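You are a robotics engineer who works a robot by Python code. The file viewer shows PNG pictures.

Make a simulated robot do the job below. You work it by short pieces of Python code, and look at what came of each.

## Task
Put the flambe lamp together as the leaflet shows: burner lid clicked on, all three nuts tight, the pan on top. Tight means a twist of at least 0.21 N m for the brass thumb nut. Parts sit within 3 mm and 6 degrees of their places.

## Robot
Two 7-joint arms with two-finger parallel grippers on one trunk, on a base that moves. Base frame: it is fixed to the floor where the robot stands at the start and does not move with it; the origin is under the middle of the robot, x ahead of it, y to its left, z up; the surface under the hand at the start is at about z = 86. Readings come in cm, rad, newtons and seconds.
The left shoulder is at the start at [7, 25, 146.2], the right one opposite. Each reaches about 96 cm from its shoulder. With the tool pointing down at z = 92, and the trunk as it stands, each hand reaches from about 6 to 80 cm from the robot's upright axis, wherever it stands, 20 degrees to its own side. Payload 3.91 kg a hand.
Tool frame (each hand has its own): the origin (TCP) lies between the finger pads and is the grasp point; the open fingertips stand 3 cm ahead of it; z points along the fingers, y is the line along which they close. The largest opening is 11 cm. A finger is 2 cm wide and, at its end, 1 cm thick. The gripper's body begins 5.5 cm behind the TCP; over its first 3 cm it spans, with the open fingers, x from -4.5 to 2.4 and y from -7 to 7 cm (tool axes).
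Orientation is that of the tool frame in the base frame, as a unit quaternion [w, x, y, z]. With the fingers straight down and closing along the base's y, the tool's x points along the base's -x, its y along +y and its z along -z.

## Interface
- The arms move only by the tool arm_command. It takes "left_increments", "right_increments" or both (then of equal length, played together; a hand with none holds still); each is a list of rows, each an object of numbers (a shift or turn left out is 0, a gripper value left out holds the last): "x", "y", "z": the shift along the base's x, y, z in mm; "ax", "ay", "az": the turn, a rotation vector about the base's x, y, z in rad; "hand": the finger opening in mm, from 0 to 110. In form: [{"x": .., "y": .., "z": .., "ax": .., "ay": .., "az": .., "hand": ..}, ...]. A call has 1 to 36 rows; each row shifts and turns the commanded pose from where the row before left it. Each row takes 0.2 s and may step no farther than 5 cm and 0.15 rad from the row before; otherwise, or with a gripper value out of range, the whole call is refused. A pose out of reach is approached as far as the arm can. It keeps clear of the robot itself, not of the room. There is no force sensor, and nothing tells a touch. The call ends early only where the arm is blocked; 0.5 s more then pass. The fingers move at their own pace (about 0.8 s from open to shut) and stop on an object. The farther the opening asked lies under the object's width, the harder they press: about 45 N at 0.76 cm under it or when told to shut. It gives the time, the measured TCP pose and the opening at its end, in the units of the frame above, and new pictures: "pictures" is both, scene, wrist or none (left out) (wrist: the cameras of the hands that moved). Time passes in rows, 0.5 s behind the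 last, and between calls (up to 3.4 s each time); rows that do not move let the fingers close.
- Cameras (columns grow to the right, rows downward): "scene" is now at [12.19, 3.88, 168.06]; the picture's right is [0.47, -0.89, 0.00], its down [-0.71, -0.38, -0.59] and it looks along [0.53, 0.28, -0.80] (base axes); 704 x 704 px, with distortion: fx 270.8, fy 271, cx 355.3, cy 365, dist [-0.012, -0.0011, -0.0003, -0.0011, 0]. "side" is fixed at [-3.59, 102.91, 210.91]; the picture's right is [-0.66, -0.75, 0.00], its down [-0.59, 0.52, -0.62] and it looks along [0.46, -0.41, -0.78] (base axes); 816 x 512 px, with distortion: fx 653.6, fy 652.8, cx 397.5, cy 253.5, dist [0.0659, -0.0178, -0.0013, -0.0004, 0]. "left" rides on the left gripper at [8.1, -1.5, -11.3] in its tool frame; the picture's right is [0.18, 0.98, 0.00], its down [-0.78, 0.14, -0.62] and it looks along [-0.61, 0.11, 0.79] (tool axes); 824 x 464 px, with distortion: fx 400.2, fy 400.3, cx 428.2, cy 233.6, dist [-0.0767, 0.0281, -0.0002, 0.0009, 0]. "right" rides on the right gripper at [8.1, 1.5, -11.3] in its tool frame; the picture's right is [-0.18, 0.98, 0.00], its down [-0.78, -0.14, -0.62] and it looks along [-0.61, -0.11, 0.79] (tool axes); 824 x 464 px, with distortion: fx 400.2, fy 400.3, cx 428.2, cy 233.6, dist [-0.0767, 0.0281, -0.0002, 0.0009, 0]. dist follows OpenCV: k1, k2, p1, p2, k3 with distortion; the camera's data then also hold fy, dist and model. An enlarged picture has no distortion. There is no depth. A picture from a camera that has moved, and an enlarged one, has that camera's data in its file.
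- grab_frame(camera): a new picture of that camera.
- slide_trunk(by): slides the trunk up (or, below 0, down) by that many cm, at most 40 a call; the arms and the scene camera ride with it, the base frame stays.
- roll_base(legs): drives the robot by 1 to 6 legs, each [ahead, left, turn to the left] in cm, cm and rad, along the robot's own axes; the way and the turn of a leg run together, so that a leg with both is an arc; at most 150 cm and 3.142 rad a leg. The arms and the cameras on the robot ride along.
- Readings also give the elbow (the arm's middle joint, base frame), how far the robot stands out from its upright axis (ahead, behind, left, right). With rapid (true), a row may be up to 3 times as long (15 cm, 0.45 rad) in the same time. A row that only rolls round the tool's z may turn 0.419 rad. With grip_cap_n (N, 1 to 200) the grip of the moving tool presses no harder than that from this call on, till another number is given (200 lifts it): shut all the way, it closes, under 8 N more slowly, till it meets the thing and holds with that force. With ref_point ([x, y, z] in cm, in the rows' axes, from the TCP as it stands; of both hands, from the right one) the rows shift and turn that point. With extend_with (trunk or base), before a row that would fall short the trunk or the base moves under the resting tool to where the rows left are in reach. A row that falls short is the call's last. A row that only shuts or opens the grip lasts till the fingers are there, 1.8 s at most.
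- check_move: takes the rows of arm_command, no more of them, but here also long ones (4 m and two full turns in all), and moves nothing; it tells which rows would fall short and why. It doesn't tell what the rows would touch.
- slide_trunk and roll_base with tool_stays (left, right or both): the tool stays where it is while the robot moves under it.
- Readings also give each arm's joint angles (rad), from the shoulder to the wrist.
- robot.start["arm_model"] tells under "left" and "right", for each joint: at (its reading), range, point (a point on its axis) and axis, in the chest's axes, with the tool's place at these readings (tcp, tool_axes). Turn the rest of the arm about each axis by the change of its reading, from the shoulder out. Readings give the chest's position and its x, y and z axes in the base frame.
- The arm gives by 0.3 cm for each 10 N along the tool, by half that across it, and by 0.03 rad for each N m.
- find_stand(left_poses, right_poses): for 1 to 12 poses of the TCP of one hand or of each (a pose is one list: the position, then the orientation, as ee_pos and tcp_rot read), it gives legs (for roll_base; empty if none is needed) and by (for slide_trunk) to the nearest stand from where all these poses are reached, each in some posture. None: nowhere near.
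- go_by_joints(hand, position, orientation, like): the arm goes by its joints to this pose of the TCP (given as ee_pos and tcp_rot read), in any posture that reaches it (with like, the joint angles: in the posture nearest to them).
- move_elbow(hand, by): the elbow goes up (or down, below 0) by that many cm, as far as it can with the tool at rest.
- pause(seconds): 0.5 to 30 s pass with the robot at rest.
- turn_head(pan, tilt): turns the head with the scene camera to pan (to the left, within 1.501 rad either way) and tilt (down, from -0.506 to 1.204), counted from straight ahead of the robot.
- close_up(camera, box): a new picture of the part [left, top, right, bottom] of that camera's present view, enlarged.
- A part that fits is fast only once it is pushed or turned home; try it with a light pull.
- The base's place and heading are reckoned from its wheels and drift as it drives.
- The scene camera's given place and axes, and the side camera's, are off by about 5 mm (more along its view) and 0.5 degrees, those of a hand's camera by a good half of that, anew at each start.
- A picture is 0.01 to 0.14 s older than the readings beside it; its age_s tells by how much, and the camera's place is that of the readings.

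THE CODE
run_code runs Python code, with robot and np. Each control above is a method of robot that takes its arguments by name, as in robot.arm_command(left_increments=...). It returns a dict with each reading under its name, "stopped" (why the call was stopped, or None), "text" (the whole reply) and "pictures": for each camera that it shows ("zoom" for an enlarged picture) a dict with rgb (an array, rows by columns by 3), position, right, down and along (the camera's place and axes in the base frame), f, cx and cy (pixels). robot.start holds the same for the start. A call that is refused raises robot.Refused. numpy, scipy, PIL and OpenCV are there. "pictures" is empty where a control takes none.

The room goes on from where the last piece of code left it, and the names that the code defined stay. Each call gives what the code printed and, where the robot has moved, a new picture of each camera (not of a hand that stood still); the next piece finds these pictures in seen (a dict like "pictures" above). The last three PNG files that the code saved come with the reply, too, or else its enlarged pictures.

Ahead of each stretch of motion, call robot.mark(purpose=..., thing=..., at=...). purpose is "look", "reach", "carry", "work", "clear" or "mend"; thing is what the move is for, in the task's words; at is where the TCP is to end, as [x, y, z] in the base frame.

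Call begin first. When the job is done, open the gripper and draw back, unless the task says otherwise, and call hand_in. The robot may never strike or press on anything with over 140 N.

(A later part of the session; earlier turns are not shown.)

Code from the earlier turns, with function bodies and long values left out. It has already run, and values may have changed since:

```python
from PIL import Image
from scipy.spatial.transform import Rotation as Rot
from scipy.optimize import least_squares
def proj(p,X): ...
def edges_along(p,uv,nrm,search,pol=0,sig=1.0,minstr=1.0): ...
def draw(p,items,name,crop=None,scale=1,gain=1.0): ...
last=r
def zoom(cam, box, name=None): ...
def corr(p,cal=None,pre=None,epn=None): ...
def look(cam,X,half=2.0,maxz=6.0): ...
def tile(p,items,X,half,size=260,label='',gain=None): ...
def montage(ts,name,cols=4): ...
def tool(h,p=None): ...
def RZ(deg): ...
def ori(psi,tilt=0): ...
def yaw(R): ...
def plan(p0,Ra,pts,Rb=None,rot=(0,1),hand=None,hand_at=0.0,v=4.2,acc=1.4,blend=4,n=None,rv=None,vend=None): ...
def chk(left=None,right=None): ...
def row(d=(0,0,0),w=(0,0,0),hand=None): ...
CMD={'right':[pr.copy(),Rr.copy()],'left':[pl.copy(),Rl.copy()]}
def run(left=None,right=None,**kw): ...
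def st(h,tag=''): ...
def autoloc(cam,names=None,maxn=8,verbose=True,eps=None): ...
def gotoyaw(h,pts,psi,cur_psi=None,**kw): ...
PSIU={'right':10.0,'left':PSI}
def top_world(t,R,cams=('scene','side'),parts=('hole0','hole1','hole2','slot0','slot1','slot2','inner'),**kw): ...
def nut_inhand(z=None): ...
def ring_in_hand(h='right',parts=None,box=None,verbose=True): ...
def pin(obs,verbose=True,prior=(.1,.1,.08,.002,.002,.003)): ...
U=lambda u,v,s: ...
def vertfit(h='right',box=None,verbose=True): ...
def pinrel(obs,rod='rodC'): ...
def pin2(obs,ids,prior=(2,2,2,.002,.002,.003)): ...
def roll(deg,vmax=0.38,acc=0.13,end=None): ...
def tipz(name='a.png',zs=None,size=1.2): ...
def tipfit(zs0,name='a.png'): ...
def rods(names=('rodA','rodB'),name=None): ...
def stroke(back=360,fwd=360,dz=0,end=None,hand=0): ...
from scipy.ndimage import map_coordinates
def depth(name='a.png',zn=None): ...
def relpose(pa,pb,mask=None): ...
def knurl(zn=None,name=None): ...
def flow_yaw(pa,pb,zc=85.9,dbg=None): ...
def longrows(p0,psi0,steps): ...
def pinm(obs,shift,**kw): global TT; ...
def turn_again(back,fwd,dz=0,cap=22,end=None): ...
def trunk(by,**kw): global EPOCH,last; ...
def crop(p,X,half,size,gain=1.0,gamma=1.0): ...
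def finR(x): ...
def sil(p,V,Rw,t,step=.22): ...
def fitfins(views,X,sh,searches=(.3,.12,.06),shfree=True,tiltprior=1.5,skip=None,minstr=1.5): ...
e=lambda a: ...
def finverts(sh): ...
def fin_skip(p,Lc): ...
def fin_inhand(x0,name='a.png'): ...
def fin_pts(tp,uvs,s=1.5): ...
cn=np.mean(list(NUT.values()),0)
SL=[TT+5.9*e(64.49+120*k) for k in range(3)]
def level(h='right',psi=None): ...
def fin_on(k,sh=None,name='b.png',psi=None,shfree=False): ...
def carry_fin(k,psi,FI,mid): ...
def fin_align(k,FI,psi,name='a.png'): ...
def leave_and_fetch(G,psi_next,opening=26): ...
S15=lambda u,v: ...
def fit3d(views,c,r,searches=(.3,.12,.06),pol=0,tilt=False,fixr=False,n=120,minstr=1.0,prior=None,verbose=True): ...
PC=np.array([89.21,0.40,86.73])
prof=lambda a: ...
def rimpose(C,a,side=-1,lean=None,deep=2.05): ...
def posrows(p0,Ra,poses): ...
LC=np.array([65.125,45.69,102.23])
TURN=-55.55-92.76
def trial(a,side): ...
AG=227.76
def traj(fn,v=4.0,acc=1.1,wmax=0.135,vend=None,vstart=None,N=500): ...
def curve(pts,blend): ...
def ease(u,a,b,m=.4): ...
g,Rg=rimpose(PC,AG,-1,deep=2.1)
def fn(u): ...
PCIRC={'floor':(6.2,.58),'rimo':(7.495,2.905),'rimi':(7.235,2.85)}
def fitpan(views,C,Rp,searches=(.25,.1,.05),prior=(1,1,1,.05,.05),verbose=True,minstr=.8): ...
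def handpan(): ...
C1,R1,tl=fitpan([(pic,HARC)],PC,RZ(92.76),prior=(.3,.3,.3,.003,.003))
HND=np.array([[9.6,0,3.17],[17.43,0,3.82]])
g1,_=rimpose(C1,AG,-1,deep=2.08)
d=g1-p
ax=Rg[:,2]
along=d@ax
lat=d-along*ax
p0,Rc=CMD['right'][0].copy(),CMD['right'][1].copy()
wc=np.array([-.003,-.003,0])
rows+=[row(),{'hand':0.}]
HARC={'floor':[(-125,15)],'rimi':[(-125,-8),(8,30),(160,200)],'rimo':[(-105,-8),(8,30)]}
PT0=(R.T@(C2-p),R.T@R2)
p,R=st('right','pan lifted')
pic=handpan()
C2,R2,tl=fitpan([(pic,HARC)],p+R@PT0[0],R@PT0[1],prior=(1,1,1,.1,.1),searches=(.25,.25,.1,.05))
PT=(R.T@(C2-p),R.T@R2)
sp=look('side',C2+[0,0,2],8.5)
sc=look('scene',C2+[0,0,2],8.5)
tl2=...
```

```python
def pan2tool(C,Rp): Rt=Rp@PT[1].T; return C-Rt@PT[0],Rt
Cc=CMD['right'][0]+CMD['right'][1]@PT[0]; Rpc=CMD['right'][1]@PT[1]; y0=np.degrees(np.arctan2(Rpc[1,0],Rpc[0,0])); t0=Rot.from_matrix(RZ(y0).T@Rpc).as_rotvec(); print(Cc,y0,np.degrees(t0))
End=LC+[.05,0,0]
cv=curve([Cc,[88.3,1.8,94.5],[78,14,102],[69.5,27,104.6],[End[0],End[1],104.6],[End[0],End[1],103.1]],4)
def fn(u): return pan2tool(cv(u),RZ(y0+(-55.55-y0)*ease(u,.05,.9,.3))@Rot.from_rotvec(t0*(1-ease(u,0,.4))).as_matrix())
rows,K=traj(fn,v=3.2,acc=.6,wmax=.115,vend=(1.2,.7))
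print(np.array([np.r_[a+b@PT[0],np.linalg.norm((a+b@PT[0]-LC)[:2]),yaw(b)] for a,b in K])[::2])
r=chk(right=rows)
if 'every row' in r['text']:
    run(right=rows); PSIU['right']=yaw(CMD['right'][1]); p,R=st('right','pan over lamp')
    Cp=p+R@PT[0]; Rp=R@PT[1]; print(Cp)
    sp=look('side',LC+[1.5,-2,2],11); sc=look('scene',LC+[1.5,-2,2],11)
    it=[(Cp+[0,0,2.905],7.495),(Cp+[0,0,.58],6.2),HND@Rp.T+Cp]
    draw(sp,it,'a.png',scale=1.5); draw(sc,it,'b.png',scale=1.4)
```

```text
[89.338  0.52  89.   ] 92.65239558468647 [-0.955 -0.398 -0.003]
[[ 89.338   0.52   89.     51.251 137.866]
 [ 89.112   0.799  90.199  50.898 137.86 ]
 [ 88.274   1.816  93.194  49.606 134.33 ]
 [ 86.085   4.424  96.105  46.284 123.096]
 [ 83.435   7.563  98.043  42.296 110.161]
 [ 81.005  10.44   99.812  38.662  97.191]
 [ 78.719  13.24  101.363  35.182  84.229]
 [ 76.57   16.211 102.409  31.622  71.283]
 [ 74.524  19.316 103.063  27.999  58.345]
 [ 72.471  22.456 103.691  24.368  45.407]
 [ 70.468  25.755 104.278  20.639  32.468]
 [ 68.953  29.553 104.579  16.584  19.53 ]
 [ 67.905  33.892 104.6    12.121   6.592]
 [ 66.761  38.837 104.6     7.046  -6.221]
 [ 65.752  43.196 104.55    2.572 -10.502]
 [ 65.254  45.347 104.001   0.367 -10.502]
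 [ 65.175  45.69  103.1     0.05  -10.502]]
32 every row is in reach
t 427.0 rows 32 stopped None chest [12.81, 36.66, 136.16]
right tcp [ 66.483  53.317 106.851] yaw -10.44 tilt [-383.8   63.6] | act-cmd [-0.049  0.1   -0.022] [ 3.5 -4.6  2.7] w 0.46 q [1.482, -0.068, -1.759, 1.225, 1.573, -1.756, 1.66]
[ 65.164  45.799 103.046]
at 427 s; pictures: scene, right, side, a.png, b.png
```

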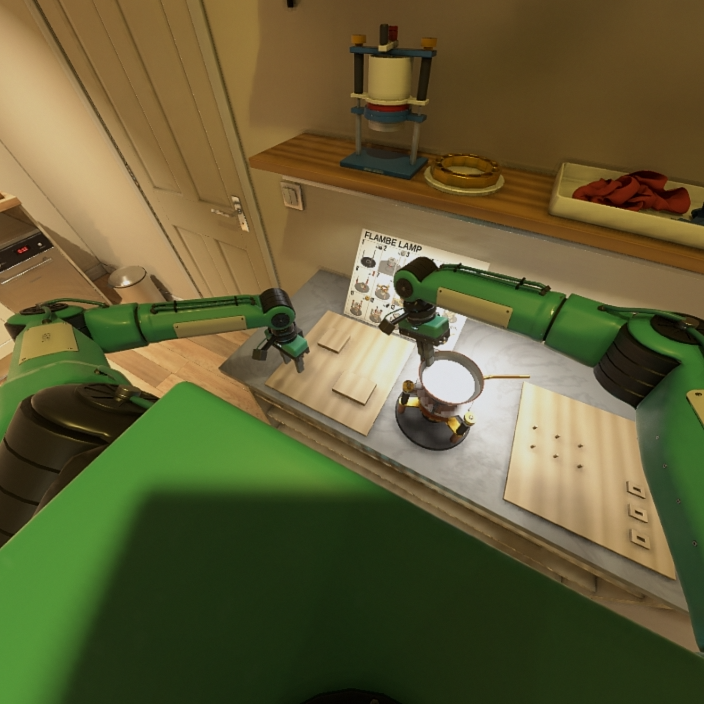

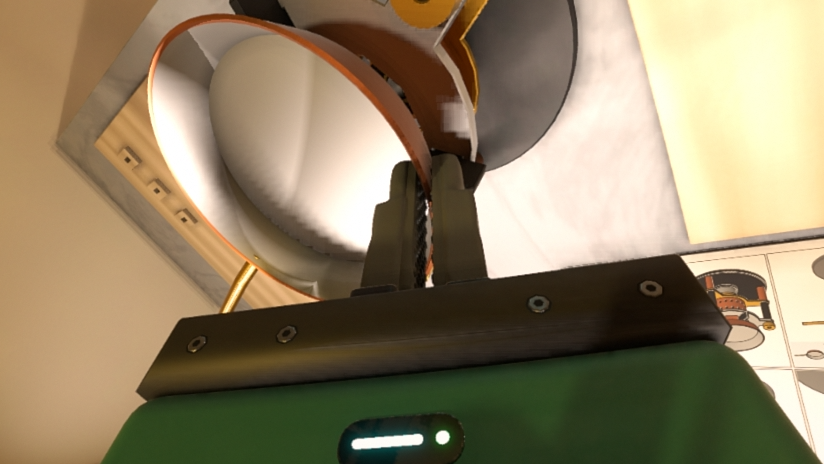

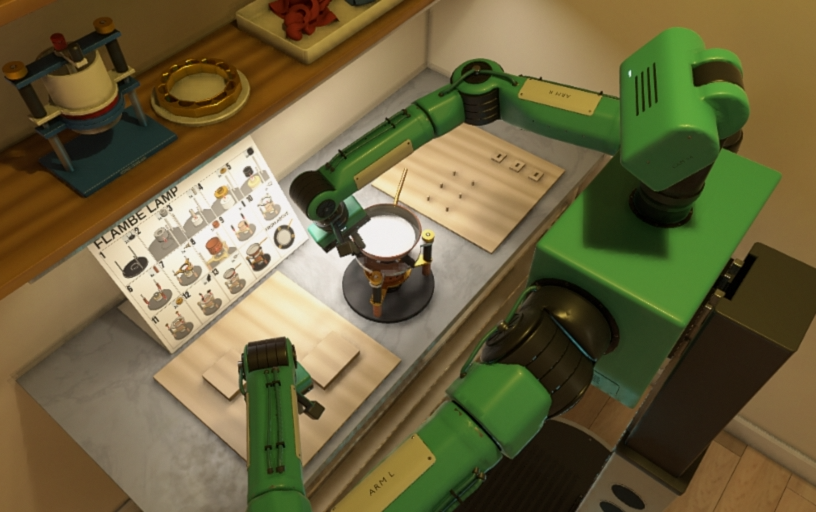

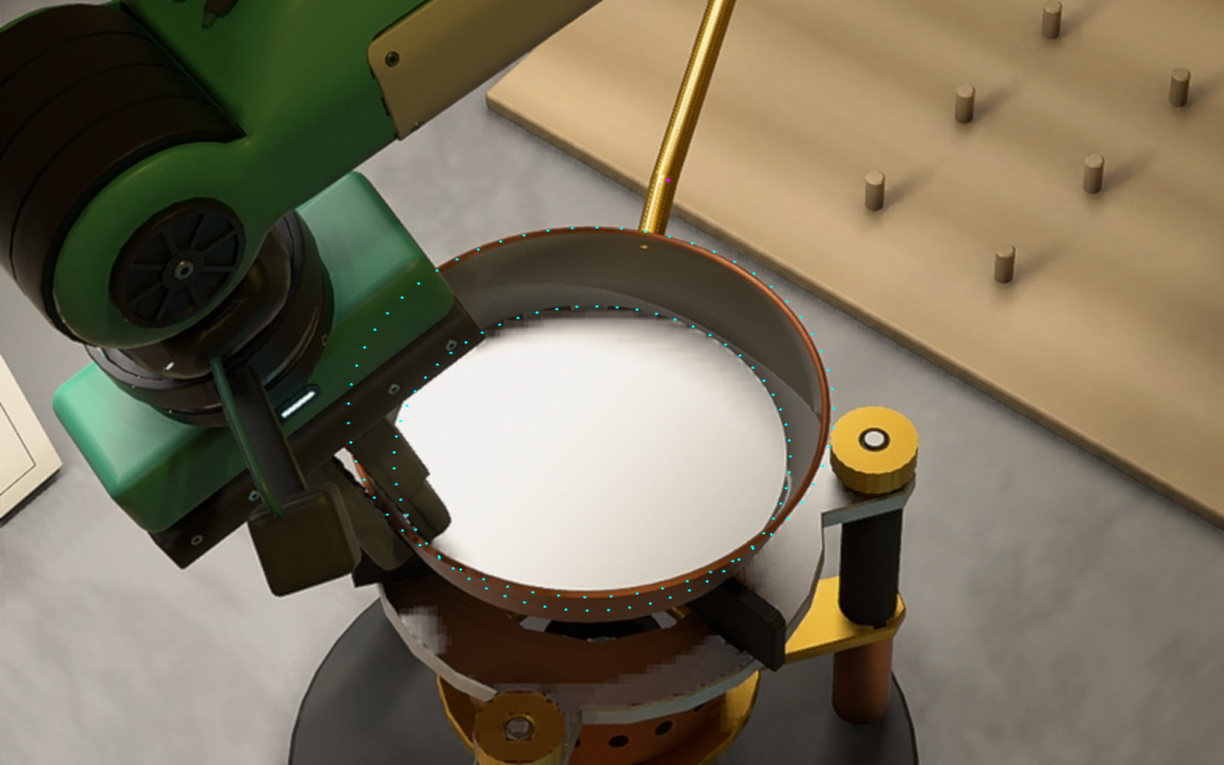

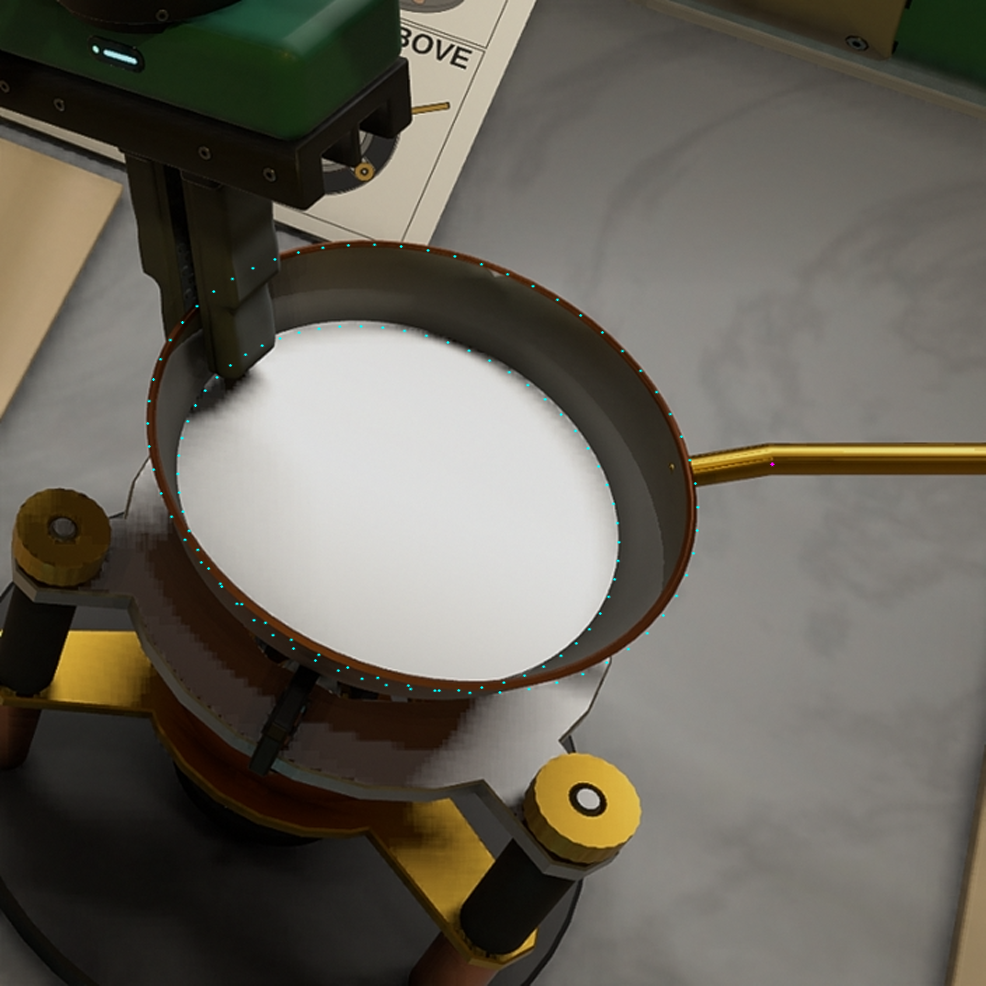

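```python
def pan_world(Cp,Rp,side_arcs,scene_arcs,lm=('nutB','nutC')):
    autoloc('scene',list(lm))
    sp=look('side',Cp+[0,0,2],8.3); sc=look('scene',Cp+[0,0,2],8.3)
    C,Rr,tl=fitpan([(sp,side_arcs),(sc,scene_arcs)],Cp,Rp,prior=(1,1,1,.05,.05),searches=(.25,.11,.05),minstr=.5)
    for nm,v in(('side',(sp,side_arcs)),('scene',(sc,scene_arcs))): fitpan([v],C,Rr,prior=(1,1,.003,.0003,.0003),searches=(.11,.05),minstr=.5)
    # handle: middle line between its two edges
    out=[]
    for c in('side','scene'):
        q=look(c,C+Rr@np.array([13.5,0,3.5]),5); L=np.c_[np.linspace(10.5,16.8,12),np.zeros(12),np.interp(np.linspace(10.5,16.8,12),HND[:,0],HND[:,2])]; W=L@Rr.T+C
        uv=proj(q,W); t=uv[-1]-uv[0]; t/=np.linalg.norm(t); n=np.array([t[1],-t[0]]); s=q['f']/np.linalg.norm(W.mean(0)-q['position']); off=[]
        for u_ in uv:
            ss=np.arange(-1.2*s,1.2*s,.5); pts=u_+np.outer(ss,n); v=np.stack([map_coordinates(q['rgb'][...,k].astype(float),[pts[:,1],pts[:,0]],order=1) for k in range(3)],1); m=(v[:,0]-v[:,2])/(v[:,0]+v[:,2]+1)>.42
            if m.sum()>4: off.append((ss[m].min()+ss[m].max())/2)
            else: off.append(np.nan)
        dy=(proj(q,(L+[0,.1,0])@Rr.T+C)-uv)@n/.1; a=np.degrees(np.array(off)/dy/L[:,0]); out.append(np.nanmedian(a)); print(c,'handle off by deg',a.round(2))
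    print('handle at',np.degrees(np.arctan2(Rr[1,0],Rr[0,0]))+np.array(out))
    return C,Rr,tl,np.mean(out)
SA={'floor':[(-90,-25)],'rimi':[(-150,-6),(6,42),(165,210)],'rimo':[(-85,-6),(6,42)]}
CA={'floor':[(-15,15),(95,115),(165,185)],'rimi':[(-180,-6),(6,118),(158,180)],'rimo':[(-15,-6),(6,118)]}
Cw,Rw,tl,dy_=pan_world(Cp,Rp,SA,CA); montage(tl,'a.png',2); print('needed',LC-Cw)
pic=handpan(); C2,R2,tl=fitpan([(pic,HARC)],Cp,Rp,prior=(1,1,1,.1,.1)); p,R=tool('right'); print('in tool',R.T@(C2-p),'was',PT[0])
```

```text
resect scene [-0.003  0.001  0.005] [-0.001  0.128 -0.063] sd [0.059 0.058 0.062] {'nutC': 0.1, 'nutB': 0.1}
pan [ 65.241  45.896 103.109] tilt(deg) [ 0.16 -0.37] ['side floor 22/22 0.42', 'side rimi 70/75 1.45', 'side rimo 36/39 1.61', 'scene floor 24/24 0.58', 'scene rimi 103/104 1.07', 'scene rimo 40/41 1.91']
pan [ 65.239  45.897 103.109] tilt(deg) [ 0.16 -0.37] ['side floor 22/22 0.41', 'side rimi 68/75 1.40', 'side rimo 36/39 1.54']
pan [ 65.242  45.895 103.11 ] tilt(deg) [ 0.16 -0.37] ['scene floor 24/24 0.54', 'scene rimi 103/104 1.06', 'scene rimo 39/41 1.90']
side handle off by deg [-0.09 -0.08 -0.08 -0.08 -0.07 -0.07 -0.07 -0.1  -0.1  -0.09 -0.09 -0.09]
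scene handle off by deg [0.01 0.   0.   0.   0.   0.   0.05 0.05 0.05 0.05 0.04 0.04]
handle at [-55.481 -55.372]
needed [-0.116 -0.206 -0.879]
pan [ 65.168  45.799 103.034] tilt(deg) [ 0.12 -0.27] ['right floor 47/47 1.14', 'right rimi 59/61 1.12', 'right rimo 37/41 1.38']
in tool [-0.024 -5.614  6.426] was [-0.02  -5.619  6.415]
at 427 s; pictures: a.png
```

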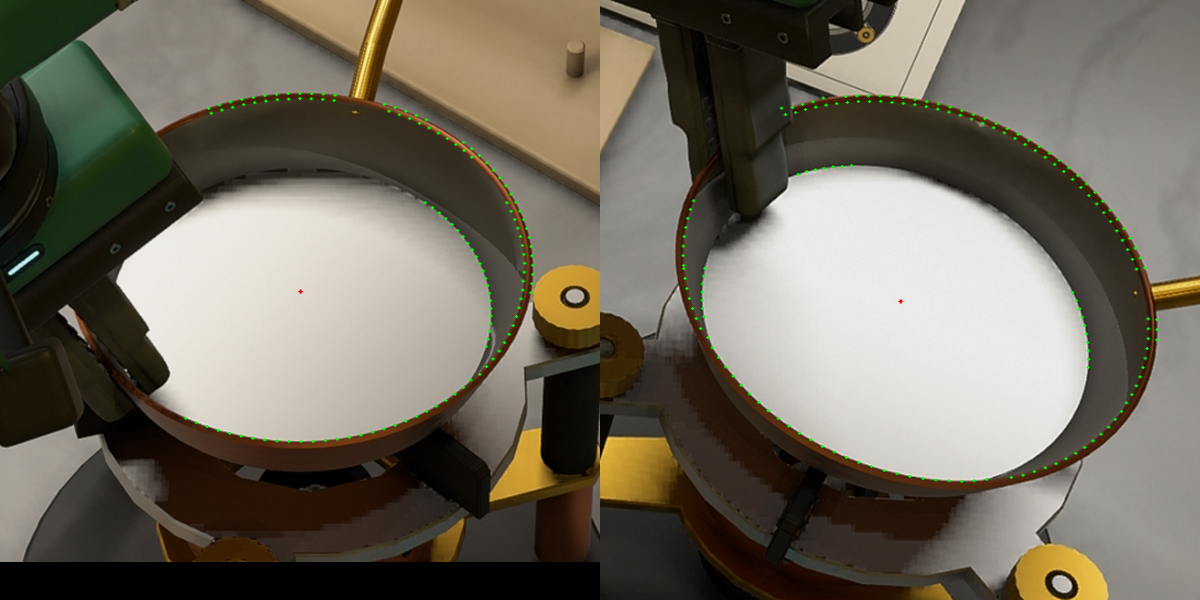

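```python
def panmove(d,w,lat=.5,v=.3,acc=.1):
    p0,Rc=CMD['right'][0].copy(),CMD['right'][1].copy(); c0=p0+Rc@PT[0]; d=np.array(d,float)
    def fn(u):
        k=ease(u,0,lat,.3); Rr=Rot.from_rotvec(np.array(w)*k).as_matrix()@Rc
        return c0+np.array([d[0]*k,d[1]*k,d[2]*u])-Rr@PT[0],Rr
    return traj(fn,v=v,acc=acc)[0]
rows=panmove([-.116,-.2,-.82],np.radians([-.13,.3,-.1]))
run(right=rows); p,R=st('right','pan low')
Cw,Rw,tl,dy_=pan_world(p+R@PT[0],R@PT[1],SA,CA); montage(tl,'a.png',2); print('needed',LC-Cw)
```

```text
t 429.0 rows 6 stopped None chest [12.8, 36.67, 136.16]
right tcp [ 66.301  53.043 105.902] yaw -10.31 tilt [-389.8   71.9] | act-cmd [-0.147  0.019 -0.126] [-0.2 -1.2  3.6] w 0.46 q [1.468, -0.066, -1.765, 1.223, 1.567, -1.752, 1.656]
resect scene [-0.     0.001  0.008] [-0.017  0.072 -0.103] sd [0.059 0.058 0.062] {'nutC': 0.2, 'nutB': 0.2}
pan [ 64.973  45.674 102.25 ] tilt(deg) [-0.27  0.27] ['side floor 22/22 0.48', 'side rimi 66/75 1.24', 'side rimo 38/39 1.56', 'scene floor 24/24 0.56', 'scene rimi 102/103 1.05', 'scene rimo 36/41 1.90']
pan [ 64.967  45.676 102.25 ] tilt(deg) [-0.27  0.27] ['side floor 22/22 0.34', 'side rimi 68/75 1.35', 'side rimo 39/39 1.45']
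pan [ 64.979  45.674 102.25 ] tilt(deg) [-0.27  0.28] ['scene floor 24/24 0.42', 'scene rimi 101/103 0.95', 'scene rimo 36/41 2.03']
side handle off by deg [-0.06 -0.05 -0.05 -0.05 -0.05 -0.05 -0.04 -0.08 -0.04 -0.04 -0.04 -0.04]
scene handle off by deg [0.06 0.05 0.05 0.05 0.05 0.09 0.09 0.09 0.08 0.08 0.08 0.08]
handle at [-55.493 -55.37 ]
needed [ 0.152  0.016 -0.02 ]
at 429 s; pictures: scene, right, side, a.png
```

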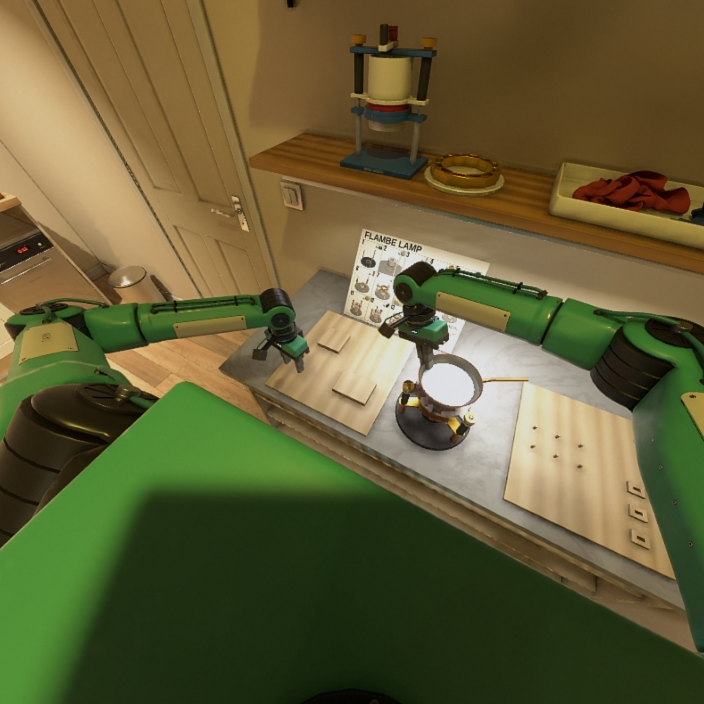

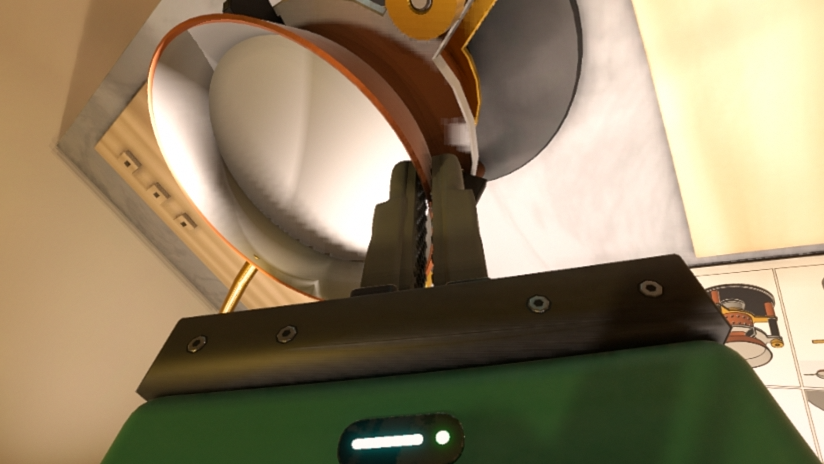

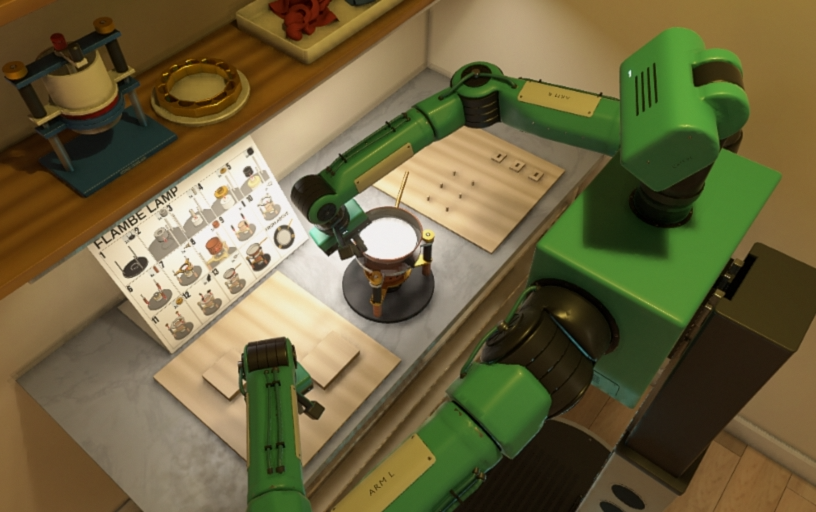

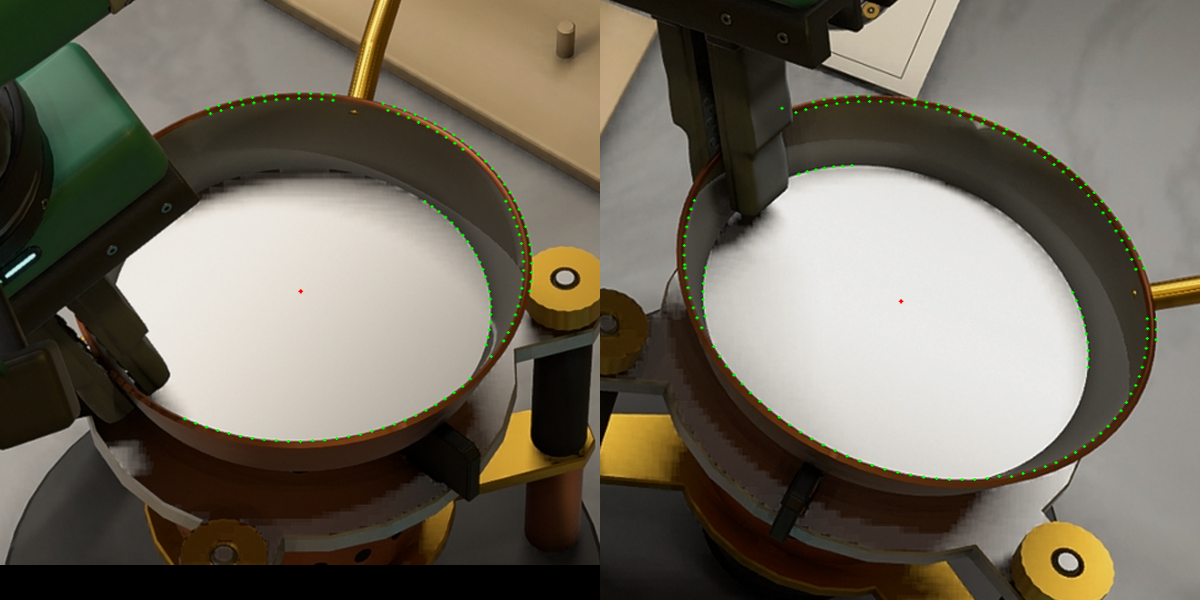

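```python
rows=panmove([.13,.01,-.12],np.radians([.15,-.15,0]),lat=.6,v=.08,acc=.06); print(len(rows))
run(right=rows); p,R=st('right','pan down')
Cw,Rw,tl,dy_=pan_world(p+R@PT[0],R@PT[1],SA,CA); print('needed',LC-Cw)
q=look('side',SL[1]+[-1,0,2],2.5); q2=look('scene',SL[1]+[-1,0,2],2.5); q3=corr(zoom('right',[180,0,330,85]))
Image.fromarray(np.hstack([crop(q,SL[1]+[-1,0,2],2.5,500,gamma=.6)[0],crop(q2,SL[1]+[-1,0,2],2.5,500,gamma=.6)[0]])).save('a.png')
```

```text
3
t 429.8 rows 3 stopped None chest [12.8, 36.67, 136.16]
right tcp [ 66.477  53.103 105.946] yaw -10.16 tilt [-388.4   68.6] | act-cmd [-0.091  0.079  0.014] [-1.2 -0.7  7.1] w 0.46 q [1.468, -0.065, -1.765, 1.223, 1.564, -1.751, 1.656]
resect scene [0.001 0.003 0.004] [ 0.045 -0.007 -0.067] sd [0.059 0.058 0.062] {'nutC': 0.1, 'nutB': 0.1}
pan [ 65.103  45.584 102.201] tilt(deg) [-0.29  0.28] ['side floor 22/22 0.56', 'side rimi 68/75 1.34', 'side rimo 39/39 1.53', 'scene floor 24/24 0.62', 'scene rimi 102/103 1.05', 'scene rimo 37/41 1.91']
pan [ 65.1    45.586 102.201] tilt(deg) [-0.28  0.28] ['side floor 22/22 0.52', 'side rimi 68/75 1.36', 'side rimo 39/39 1.46']
pan [ 65.105  45.584 102.201] tilt(deg) [-0.29  0.28] ['scene floor 24/24 0.57', 'scene rimi 102/103 1.02', 'scene rimo 37/41 1.97']
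side handle off by deg [-0.21 -0.2  -0.23 -0.27 -0.26 -0.24 -0.24 -0.23 -0.22 -0.21 -0.24 -0.23]
scene handle off by deg [-0.06 -0.05 -0.05 -0.05 -0.05 -0.1  -0.09 -0.13 -0.13 -0.12 -0.08 -0.12]
handle at [-55.477 -55.331]
needed [0.022 0.106 0.029]
at 430 s; pictures: scene, side, a.png
```

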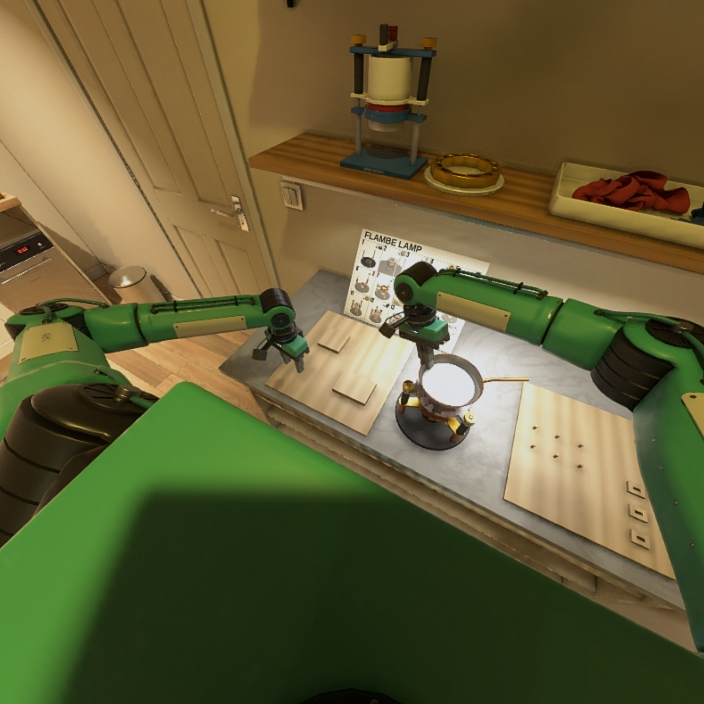

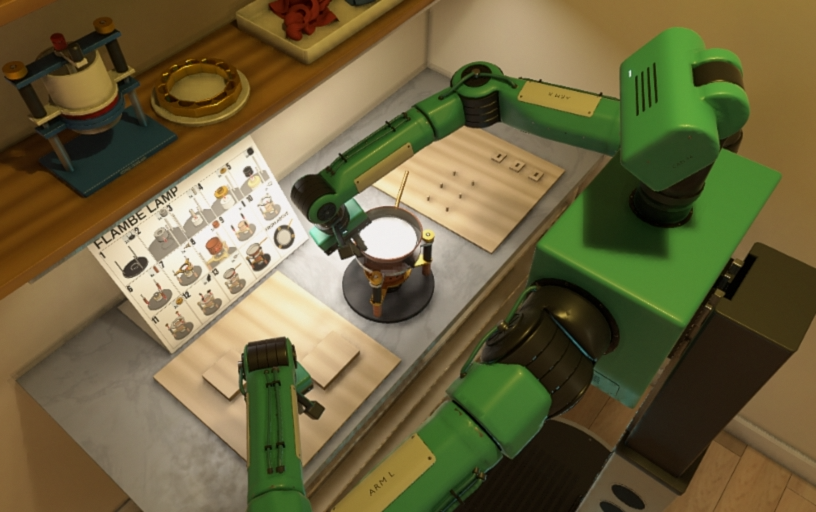

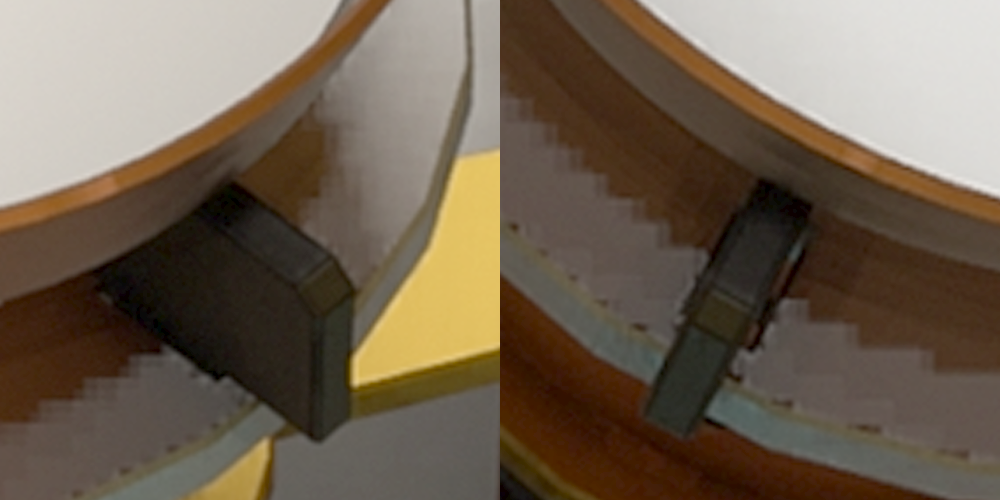

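```python
run(right=[row([0,.06,-.03]),row(),row(),{'hand':15.}]); p,R=st('right','pan released')
Cw,Rw,tl,dy_=pan_world(Cw,Rw,SA,CA); print('off the axis',Cw-cn); montage(tl,'a.png',2)
pic=handpan(); Image.fromarray(pic['rgb']).save('b.png')
C2,R2,tl=fitpan([(pic,HARC)],Cw,Rw,prior=(1,1,1,.1,.1)); gp,_=rimpose(C2,AG+TURN,-1,deep=2.08); print('hand off the wall line (tool axes)',R.T@(p-gp))
```

```text
t 431.0 rows 4 stopped None chest [12.76, 36.67, 136.16]
right tcp [ 66.267  53.097 105.799] yaw -10.29 tilt [-389.2   69.9] | act-cmd [-0.302  0.014 -0.102] [-2.1 -0.3  4.7] w 1.54 q [1.466, -0.066, -1.766, 1.22, 1.562, -1.751, 1.655]
resect scene [0.004 0.005 0.   ] [ 0.142 -0.127 -0.098] sd [0.059 0.058 0.062] {'nutC': 0.1, 'nutB': 0.1}
pan [ 65.159  45.639 102.161] tilt(deg) [-0.06  0.13] ['side floor 22/22 0.40', 'side rimi 68/75 1.35', 'side rimo 39/39 1.51', 'scene floor 24/24 0.50', 'scene rimi 103/104 1.06', 'scene rimo 38/41 1.93']
pan [ 65.158  45.64  102.161] tilt(deg) [-0.06  0.13] ['side floor 22/22 0.39', 'side rimi 68/75 1.35', 'side rimo 39/39 1.49']
pan [ 65.158  45.638 102.162] tilt(deg) [-0.07  0.14] ['scene floor 24/24 0.49', 'scene rimi 103/104 1.06', 'scene rimo 38/41 1.94']
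side handle off by deg [-0.2  -0.24 -0.28 -0.26 -0.25 -0.24 -0.23 -0.22 -0.22 -0.24 -0.24 -0.23]
scene handle off by deg [-0.11 -0.11 -0.1  -0.1  -0.09 -0.14 -0.13 -0.13 -0.12 -0.12 -0.07 -0.11]
handle at [-55.485 -55.357]
off the axis [ 0.052 -0.058  0.831]
pan [ 64.962  45.606 102.053] tilt(deg) [0.02 0.19] ['right floor 46/47 1.03', 'right rimi 58/61 1.08', 'right rimo 39/41 1.30']
hand off the wall line (tool axes) [ 0.089 -0.11   0.054]
at 431 s; pictures: scene, right, side, a.png, b.png
```

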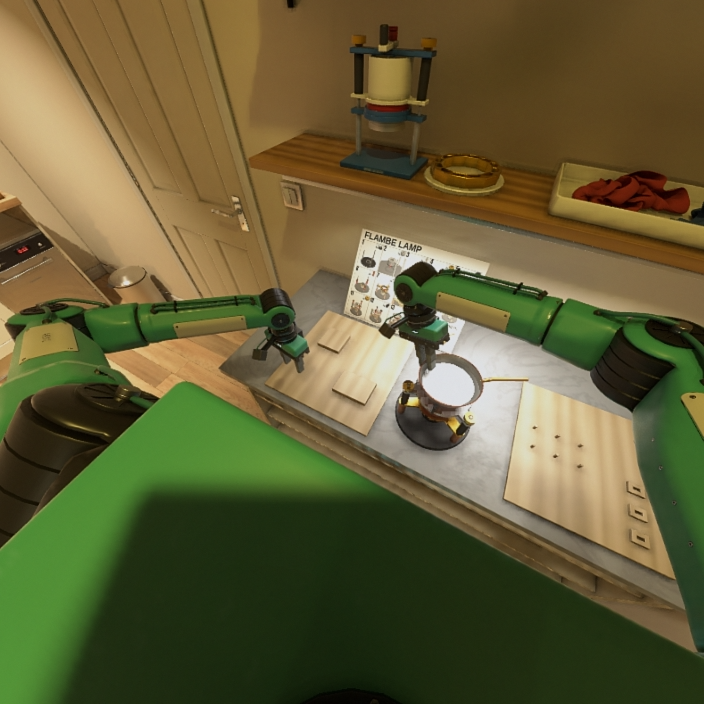

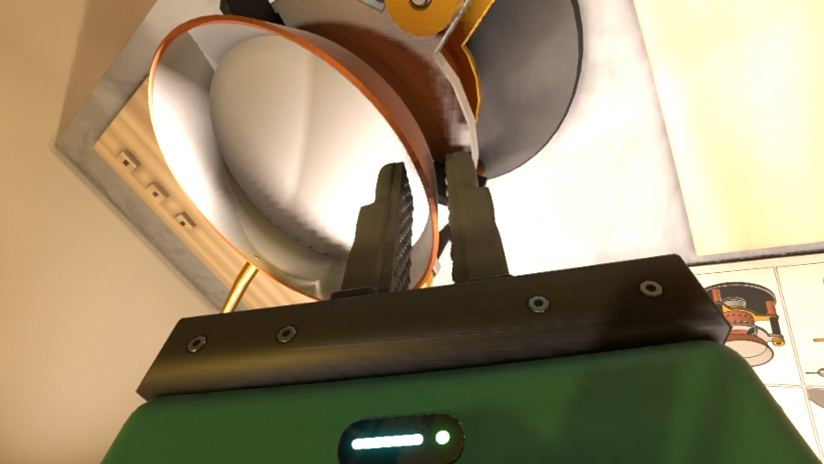

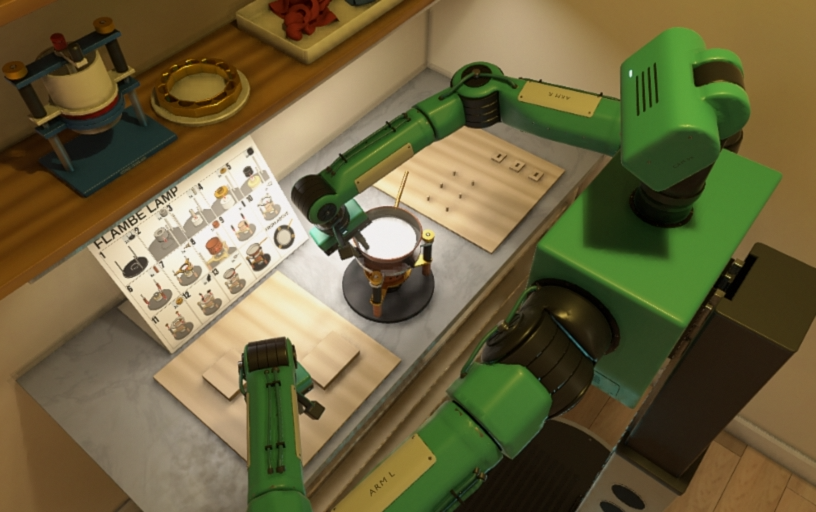

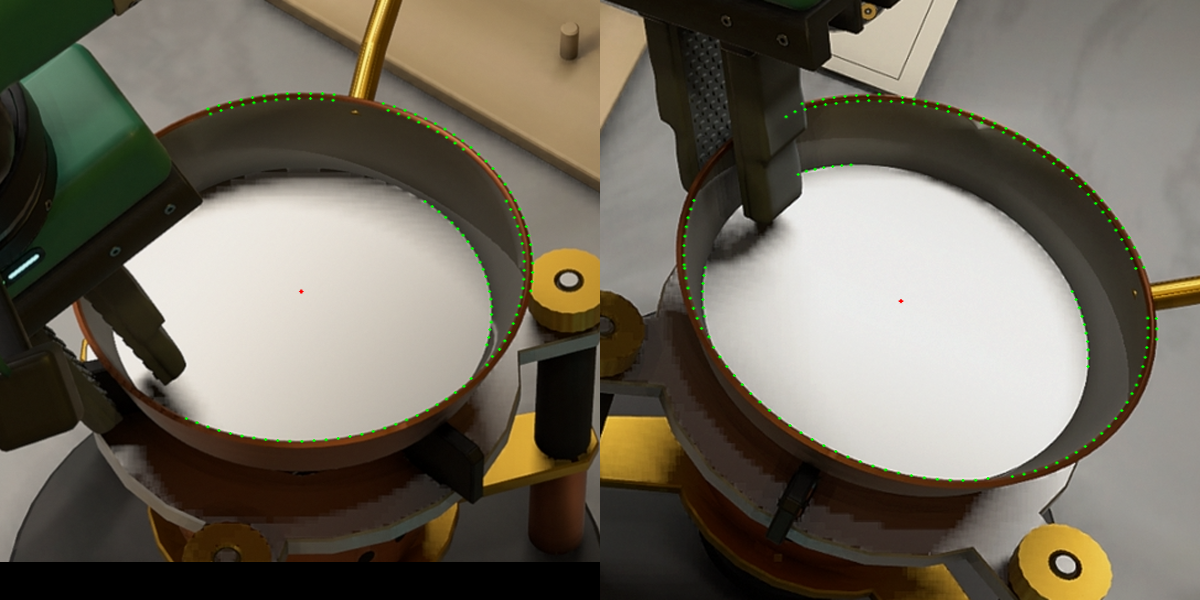

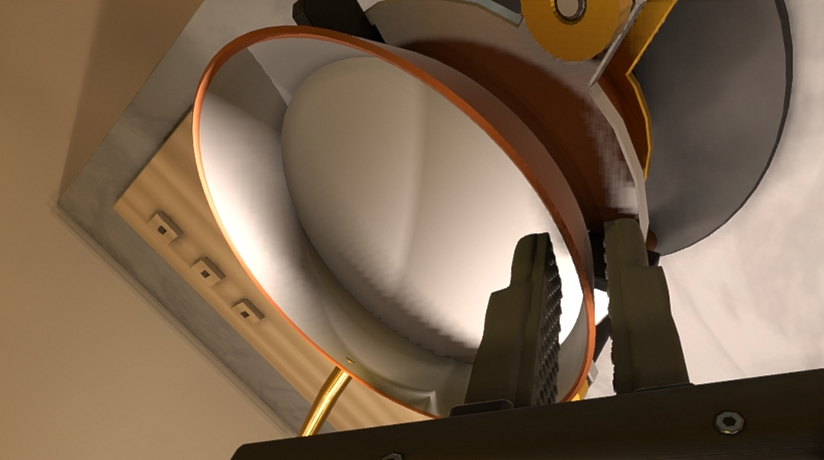

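```python
p0,Rc=CMD['right'][0].copy(),CMD['right'][1].copy(); ax=Rc[:,2]
Ef=np.array([50.,14.,111.]); Rf=ori(5); wv=Rot.from_matrix(Rf@Rc.T).as_rotvec()
cv=curve([p0,p0-ax*7.5+Rc[:,1]*.05,[57,42,114],Ef],3)
rows,K=traj(lambda u:(cv(u),Rot.from_rotvec(wv*ease(u,.13,.8)).as_matrix()@Rc),v=4,acc=.9,vstart=(2.5,1.1))
tips=np.array([a+b[:,2]*3 for a,b in K]); print(np.c_[tips,np.linalg.norm(tips[:,:2]-LC[:2],axis=1)])
for q,t in zip(rows,tips[1:]):
    if t[2]>107.5: q['hand']=44.
r=chk(right=rows)
if 'every row' in r['text']:
    robot.mark(purpose='clear',thing='pan',at=[float(x) for x in Ef])
    run(right=rows); st('right','parked'); print(last['text'])
```

```text
[[ 66.358  51.953 103.13    6.383]
 [ 66.392  52.136 103.57    6.569]
 [ 66.467  52.539 104.54    6.979]
 [ 66.544  52.955 105.541   7.403]
 [ 66.663  53.59  107.068   8.048]
 [ 66.372  53.904 109.441   8.308]
 [ 64.463  51.507 110.298   5.855]
 [ 62.218  48.47  110.526   4.022]
 [ 59.972  45.449 110.753   5.158]
 [ 57.792  42.395 110.946   8.039]
 [ 56.322  38.965 110.775  11.077]
 [ 55.398  35.356 110.352  14.191]
 [ 54.475  31.737 109.934  17.553]
 [ 53.545  28.1   109.524  21.06 ]
 [ 52.611  24.437 109.119  24.664]
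 [ 51.697  20.787 108.727  28.292]
 [ 50.963  17.853 108.413  31.232]
 [ 50.436  15.744 108.187  33.354]
 [ 50.115  14.461 108.049  34.649]
 [ 50.     14.    108.     35.114]]
19 right hand would fall short: row 17, 18 (row 17: joint 4 at its end (1 is at the shoulder); short by 1.2 cm and 0.0 rad; the last pose is in reach with the trunk moved by 5.0 cm; with extend_with the robot looks for a place from which the rows are in reach)
at 431 s; pictures: scene, side
```

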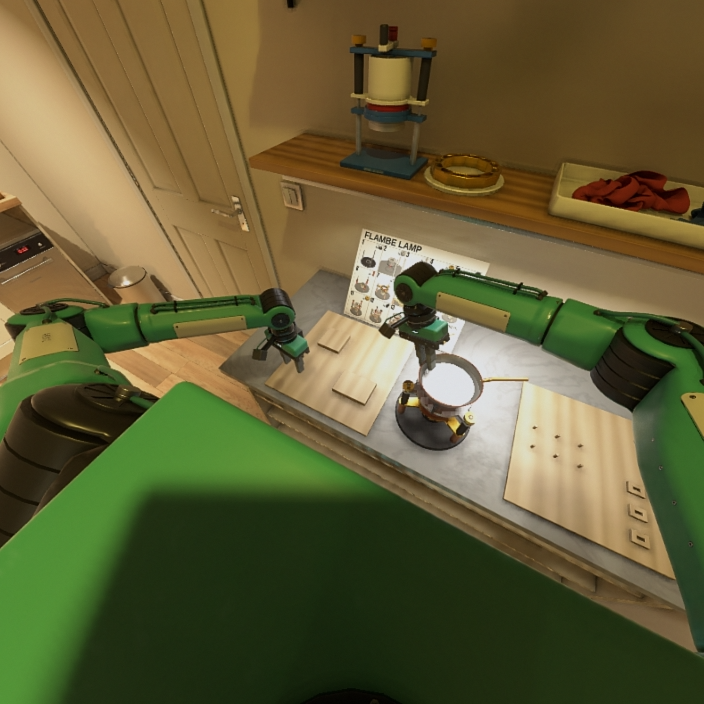

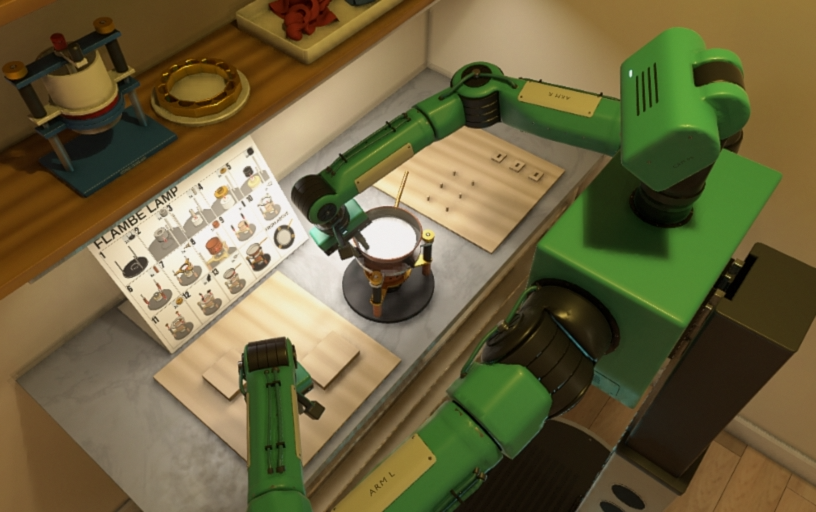

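```python
Ef=np.array([59.,13.,110.]); Rf=ori(5); wv=Rot.from_matrix(Rf@Rc.T).as_rotvec()
cv=curve([p0,p0-ax*7.5+Rc[:,1]*.05,[60,40,113.5],Ef],3)
rows,K=traj(lambda u:(cv(u),Rot.from_rotvec(wv*ease(u,.14,.8)).as_matrix()@Rc),v=4,acc=.9,vstart=(2.5,1.1))
tips=np.array([a+b[:,2]*3 for a,b in K]); print(np.c_[tips,np.linalg.norm(tips[:,:2]-LC[:2],axis=1)][::2])
op=False
for q,t in zip(rows,tips[1:]):
    op=op or t[2]>108.5
    if op: q['hand']=44.
r=chk(right=rows)
if 'every row' in r['text']:
    robot.mark(purpose='clear',thing='pan',at=[float(x) for x in Ef])
    run(right=rows); st('right','parked'); print(last['text'])
    SA2={'floor':[(-110,-25)],'rimi':[(-180,-6),(6,180)],'rimo':[(-85,-6),(6,75)]}
    CA2={'floor':[(-15,15),(95,185)],'rimi':[(-180,-6),(6,180)],'rimo':[(-15,-6),(6,150)]}
    Cw,Rw,tl,dy_=pan_world(Cw,Rw,SA2,CA2); print('off the axis',Cw-cn)
    a_=look('side',[66,44,97],15); b_=look('scene',[66,44,97],15)
    Image.fromarray(a_['rgb']).resize((1428,896),Image.LANCZOS).save('a.png'); Image.fromarray(b_['rgb']).resize((1056,1056),Image.LANCZOS).save('b.png')
```

```text
[[ 66.358  51.953 103.13    6.383]
 [ 66.464  52.522 104.498   6.962]
 [ 66.649  53.515 106.887   7.972]
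 [ 65.392  51.469 110.163   5.785]
 [ 62.372  44.768 110.38    2.903]
 [ 59.949  37.901 110.319   9.352]
 [ 59.644  30.642 109.327  16.015]
 [ 59.382  23.309 108.337  23.106]
 [ 59.141  16.794 107.492  29.51 ]
 [ 59.017  13.454 107.059  32.809]]
19 every row is in reach
t 436.0 rows 19 stopped None chest [12.84, 36.29, 135.9]
right tcp [ 58.901  12.986 109.831] yaw 5.17 tilt [-2.7 -5.9] | act-cmd [-0.099 -0.014 -0.169] [-2.7 -5.8  2.9] w 4.43 q [1.552, 1.227, -1.768, 2.293, 1.414, -1.414, 1.166]
time: 436.0
left_ee_pos: [49.16, 84.12, 97.9]
left_tcp_rot: [-0.001, -0.002, 1.0, 0.003]
left_gripper_width: 4.17
left_joint angles: [0.536, 1.253, -0.906, 2.016, 1.164, -1.391, 0.527]
left_elbow: [16.62, 100.51, 124.44]
right_ee_pos: [58.87, 13.09, 109.94]
right_tcp_rot: [0.003, -0.044, 0.999, -0.002]
right_gripper_width: 4.43
right_joint angles: [1.552, 1.227, -1.768, 2.293, 1.414, -1.414, 1.166]
right_elbow: [45.03, -21.13, 135.13]
right joints allow a turn about the tool's z of: [1.745, -4.189]
trunk travel left (down, up): [-79.6, 14.4]
robot x, y, heading: [12.64, 36.35, 0.175]
stands out: [50.0, 29.0, 70.6, 69.3]
chest position: [12.84, 36.29, 135.9]
chest axes: [[0.9849, 0.1729, -0.0027], [-0.1729, 0.9849, -0.0002], [0.0026, 0.0007, 1.0]]
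head pan, tilt: [0.485, 0.932]
resect scene [0.002 0.007 0.001] [ 0.217 -0.044 -0.048] sd [0.059 0.058 0.062] {'nutC': 0.0, 'nutB': 0.1}
pan [ 65.166  45.63  102.142] tilt(deg) [-0.   0.1] ['side floor 28/29 0.49', 'side rimi 110/116 1.34', 'side rimo 50/50 1.53', 'scene floor 40/40 0.67', 'scene rimi 115/116 1.04', 'scene rimo 50/51 1.64']
pan [ 65.167  45.63  102.141] tilt(deg) [-0.   0.1] ['side floor 28/29 0.51', 'side rimi 112/116 1.38', 'side rimo 50/50 1.56']
pan [ 65.162  45.629 102.143] tilt(deg) [-0.   0.1] ['scene floor 40/40 0.70', 'scene rimi 115/116 1.06', 'scene rimo 50/51 1.57']
side handle off by deg [-0.2  -0.19 -0.18 -0.17 -0.17 -0.2  -0.19 -0.19 -0.22 -0.21 -0.2  -0.19]
scene handle off by deg [-0.   -0.   -0.   -0.   -0.   -0.   -0.   -0.   -0.   -0.   -0.   -0.04]
handle at [-55.44  -55.248]
off the axis [ 0.059 -0.067  0.812]
at 436 s; pictures: scene, right, side, a.png, b.png
```

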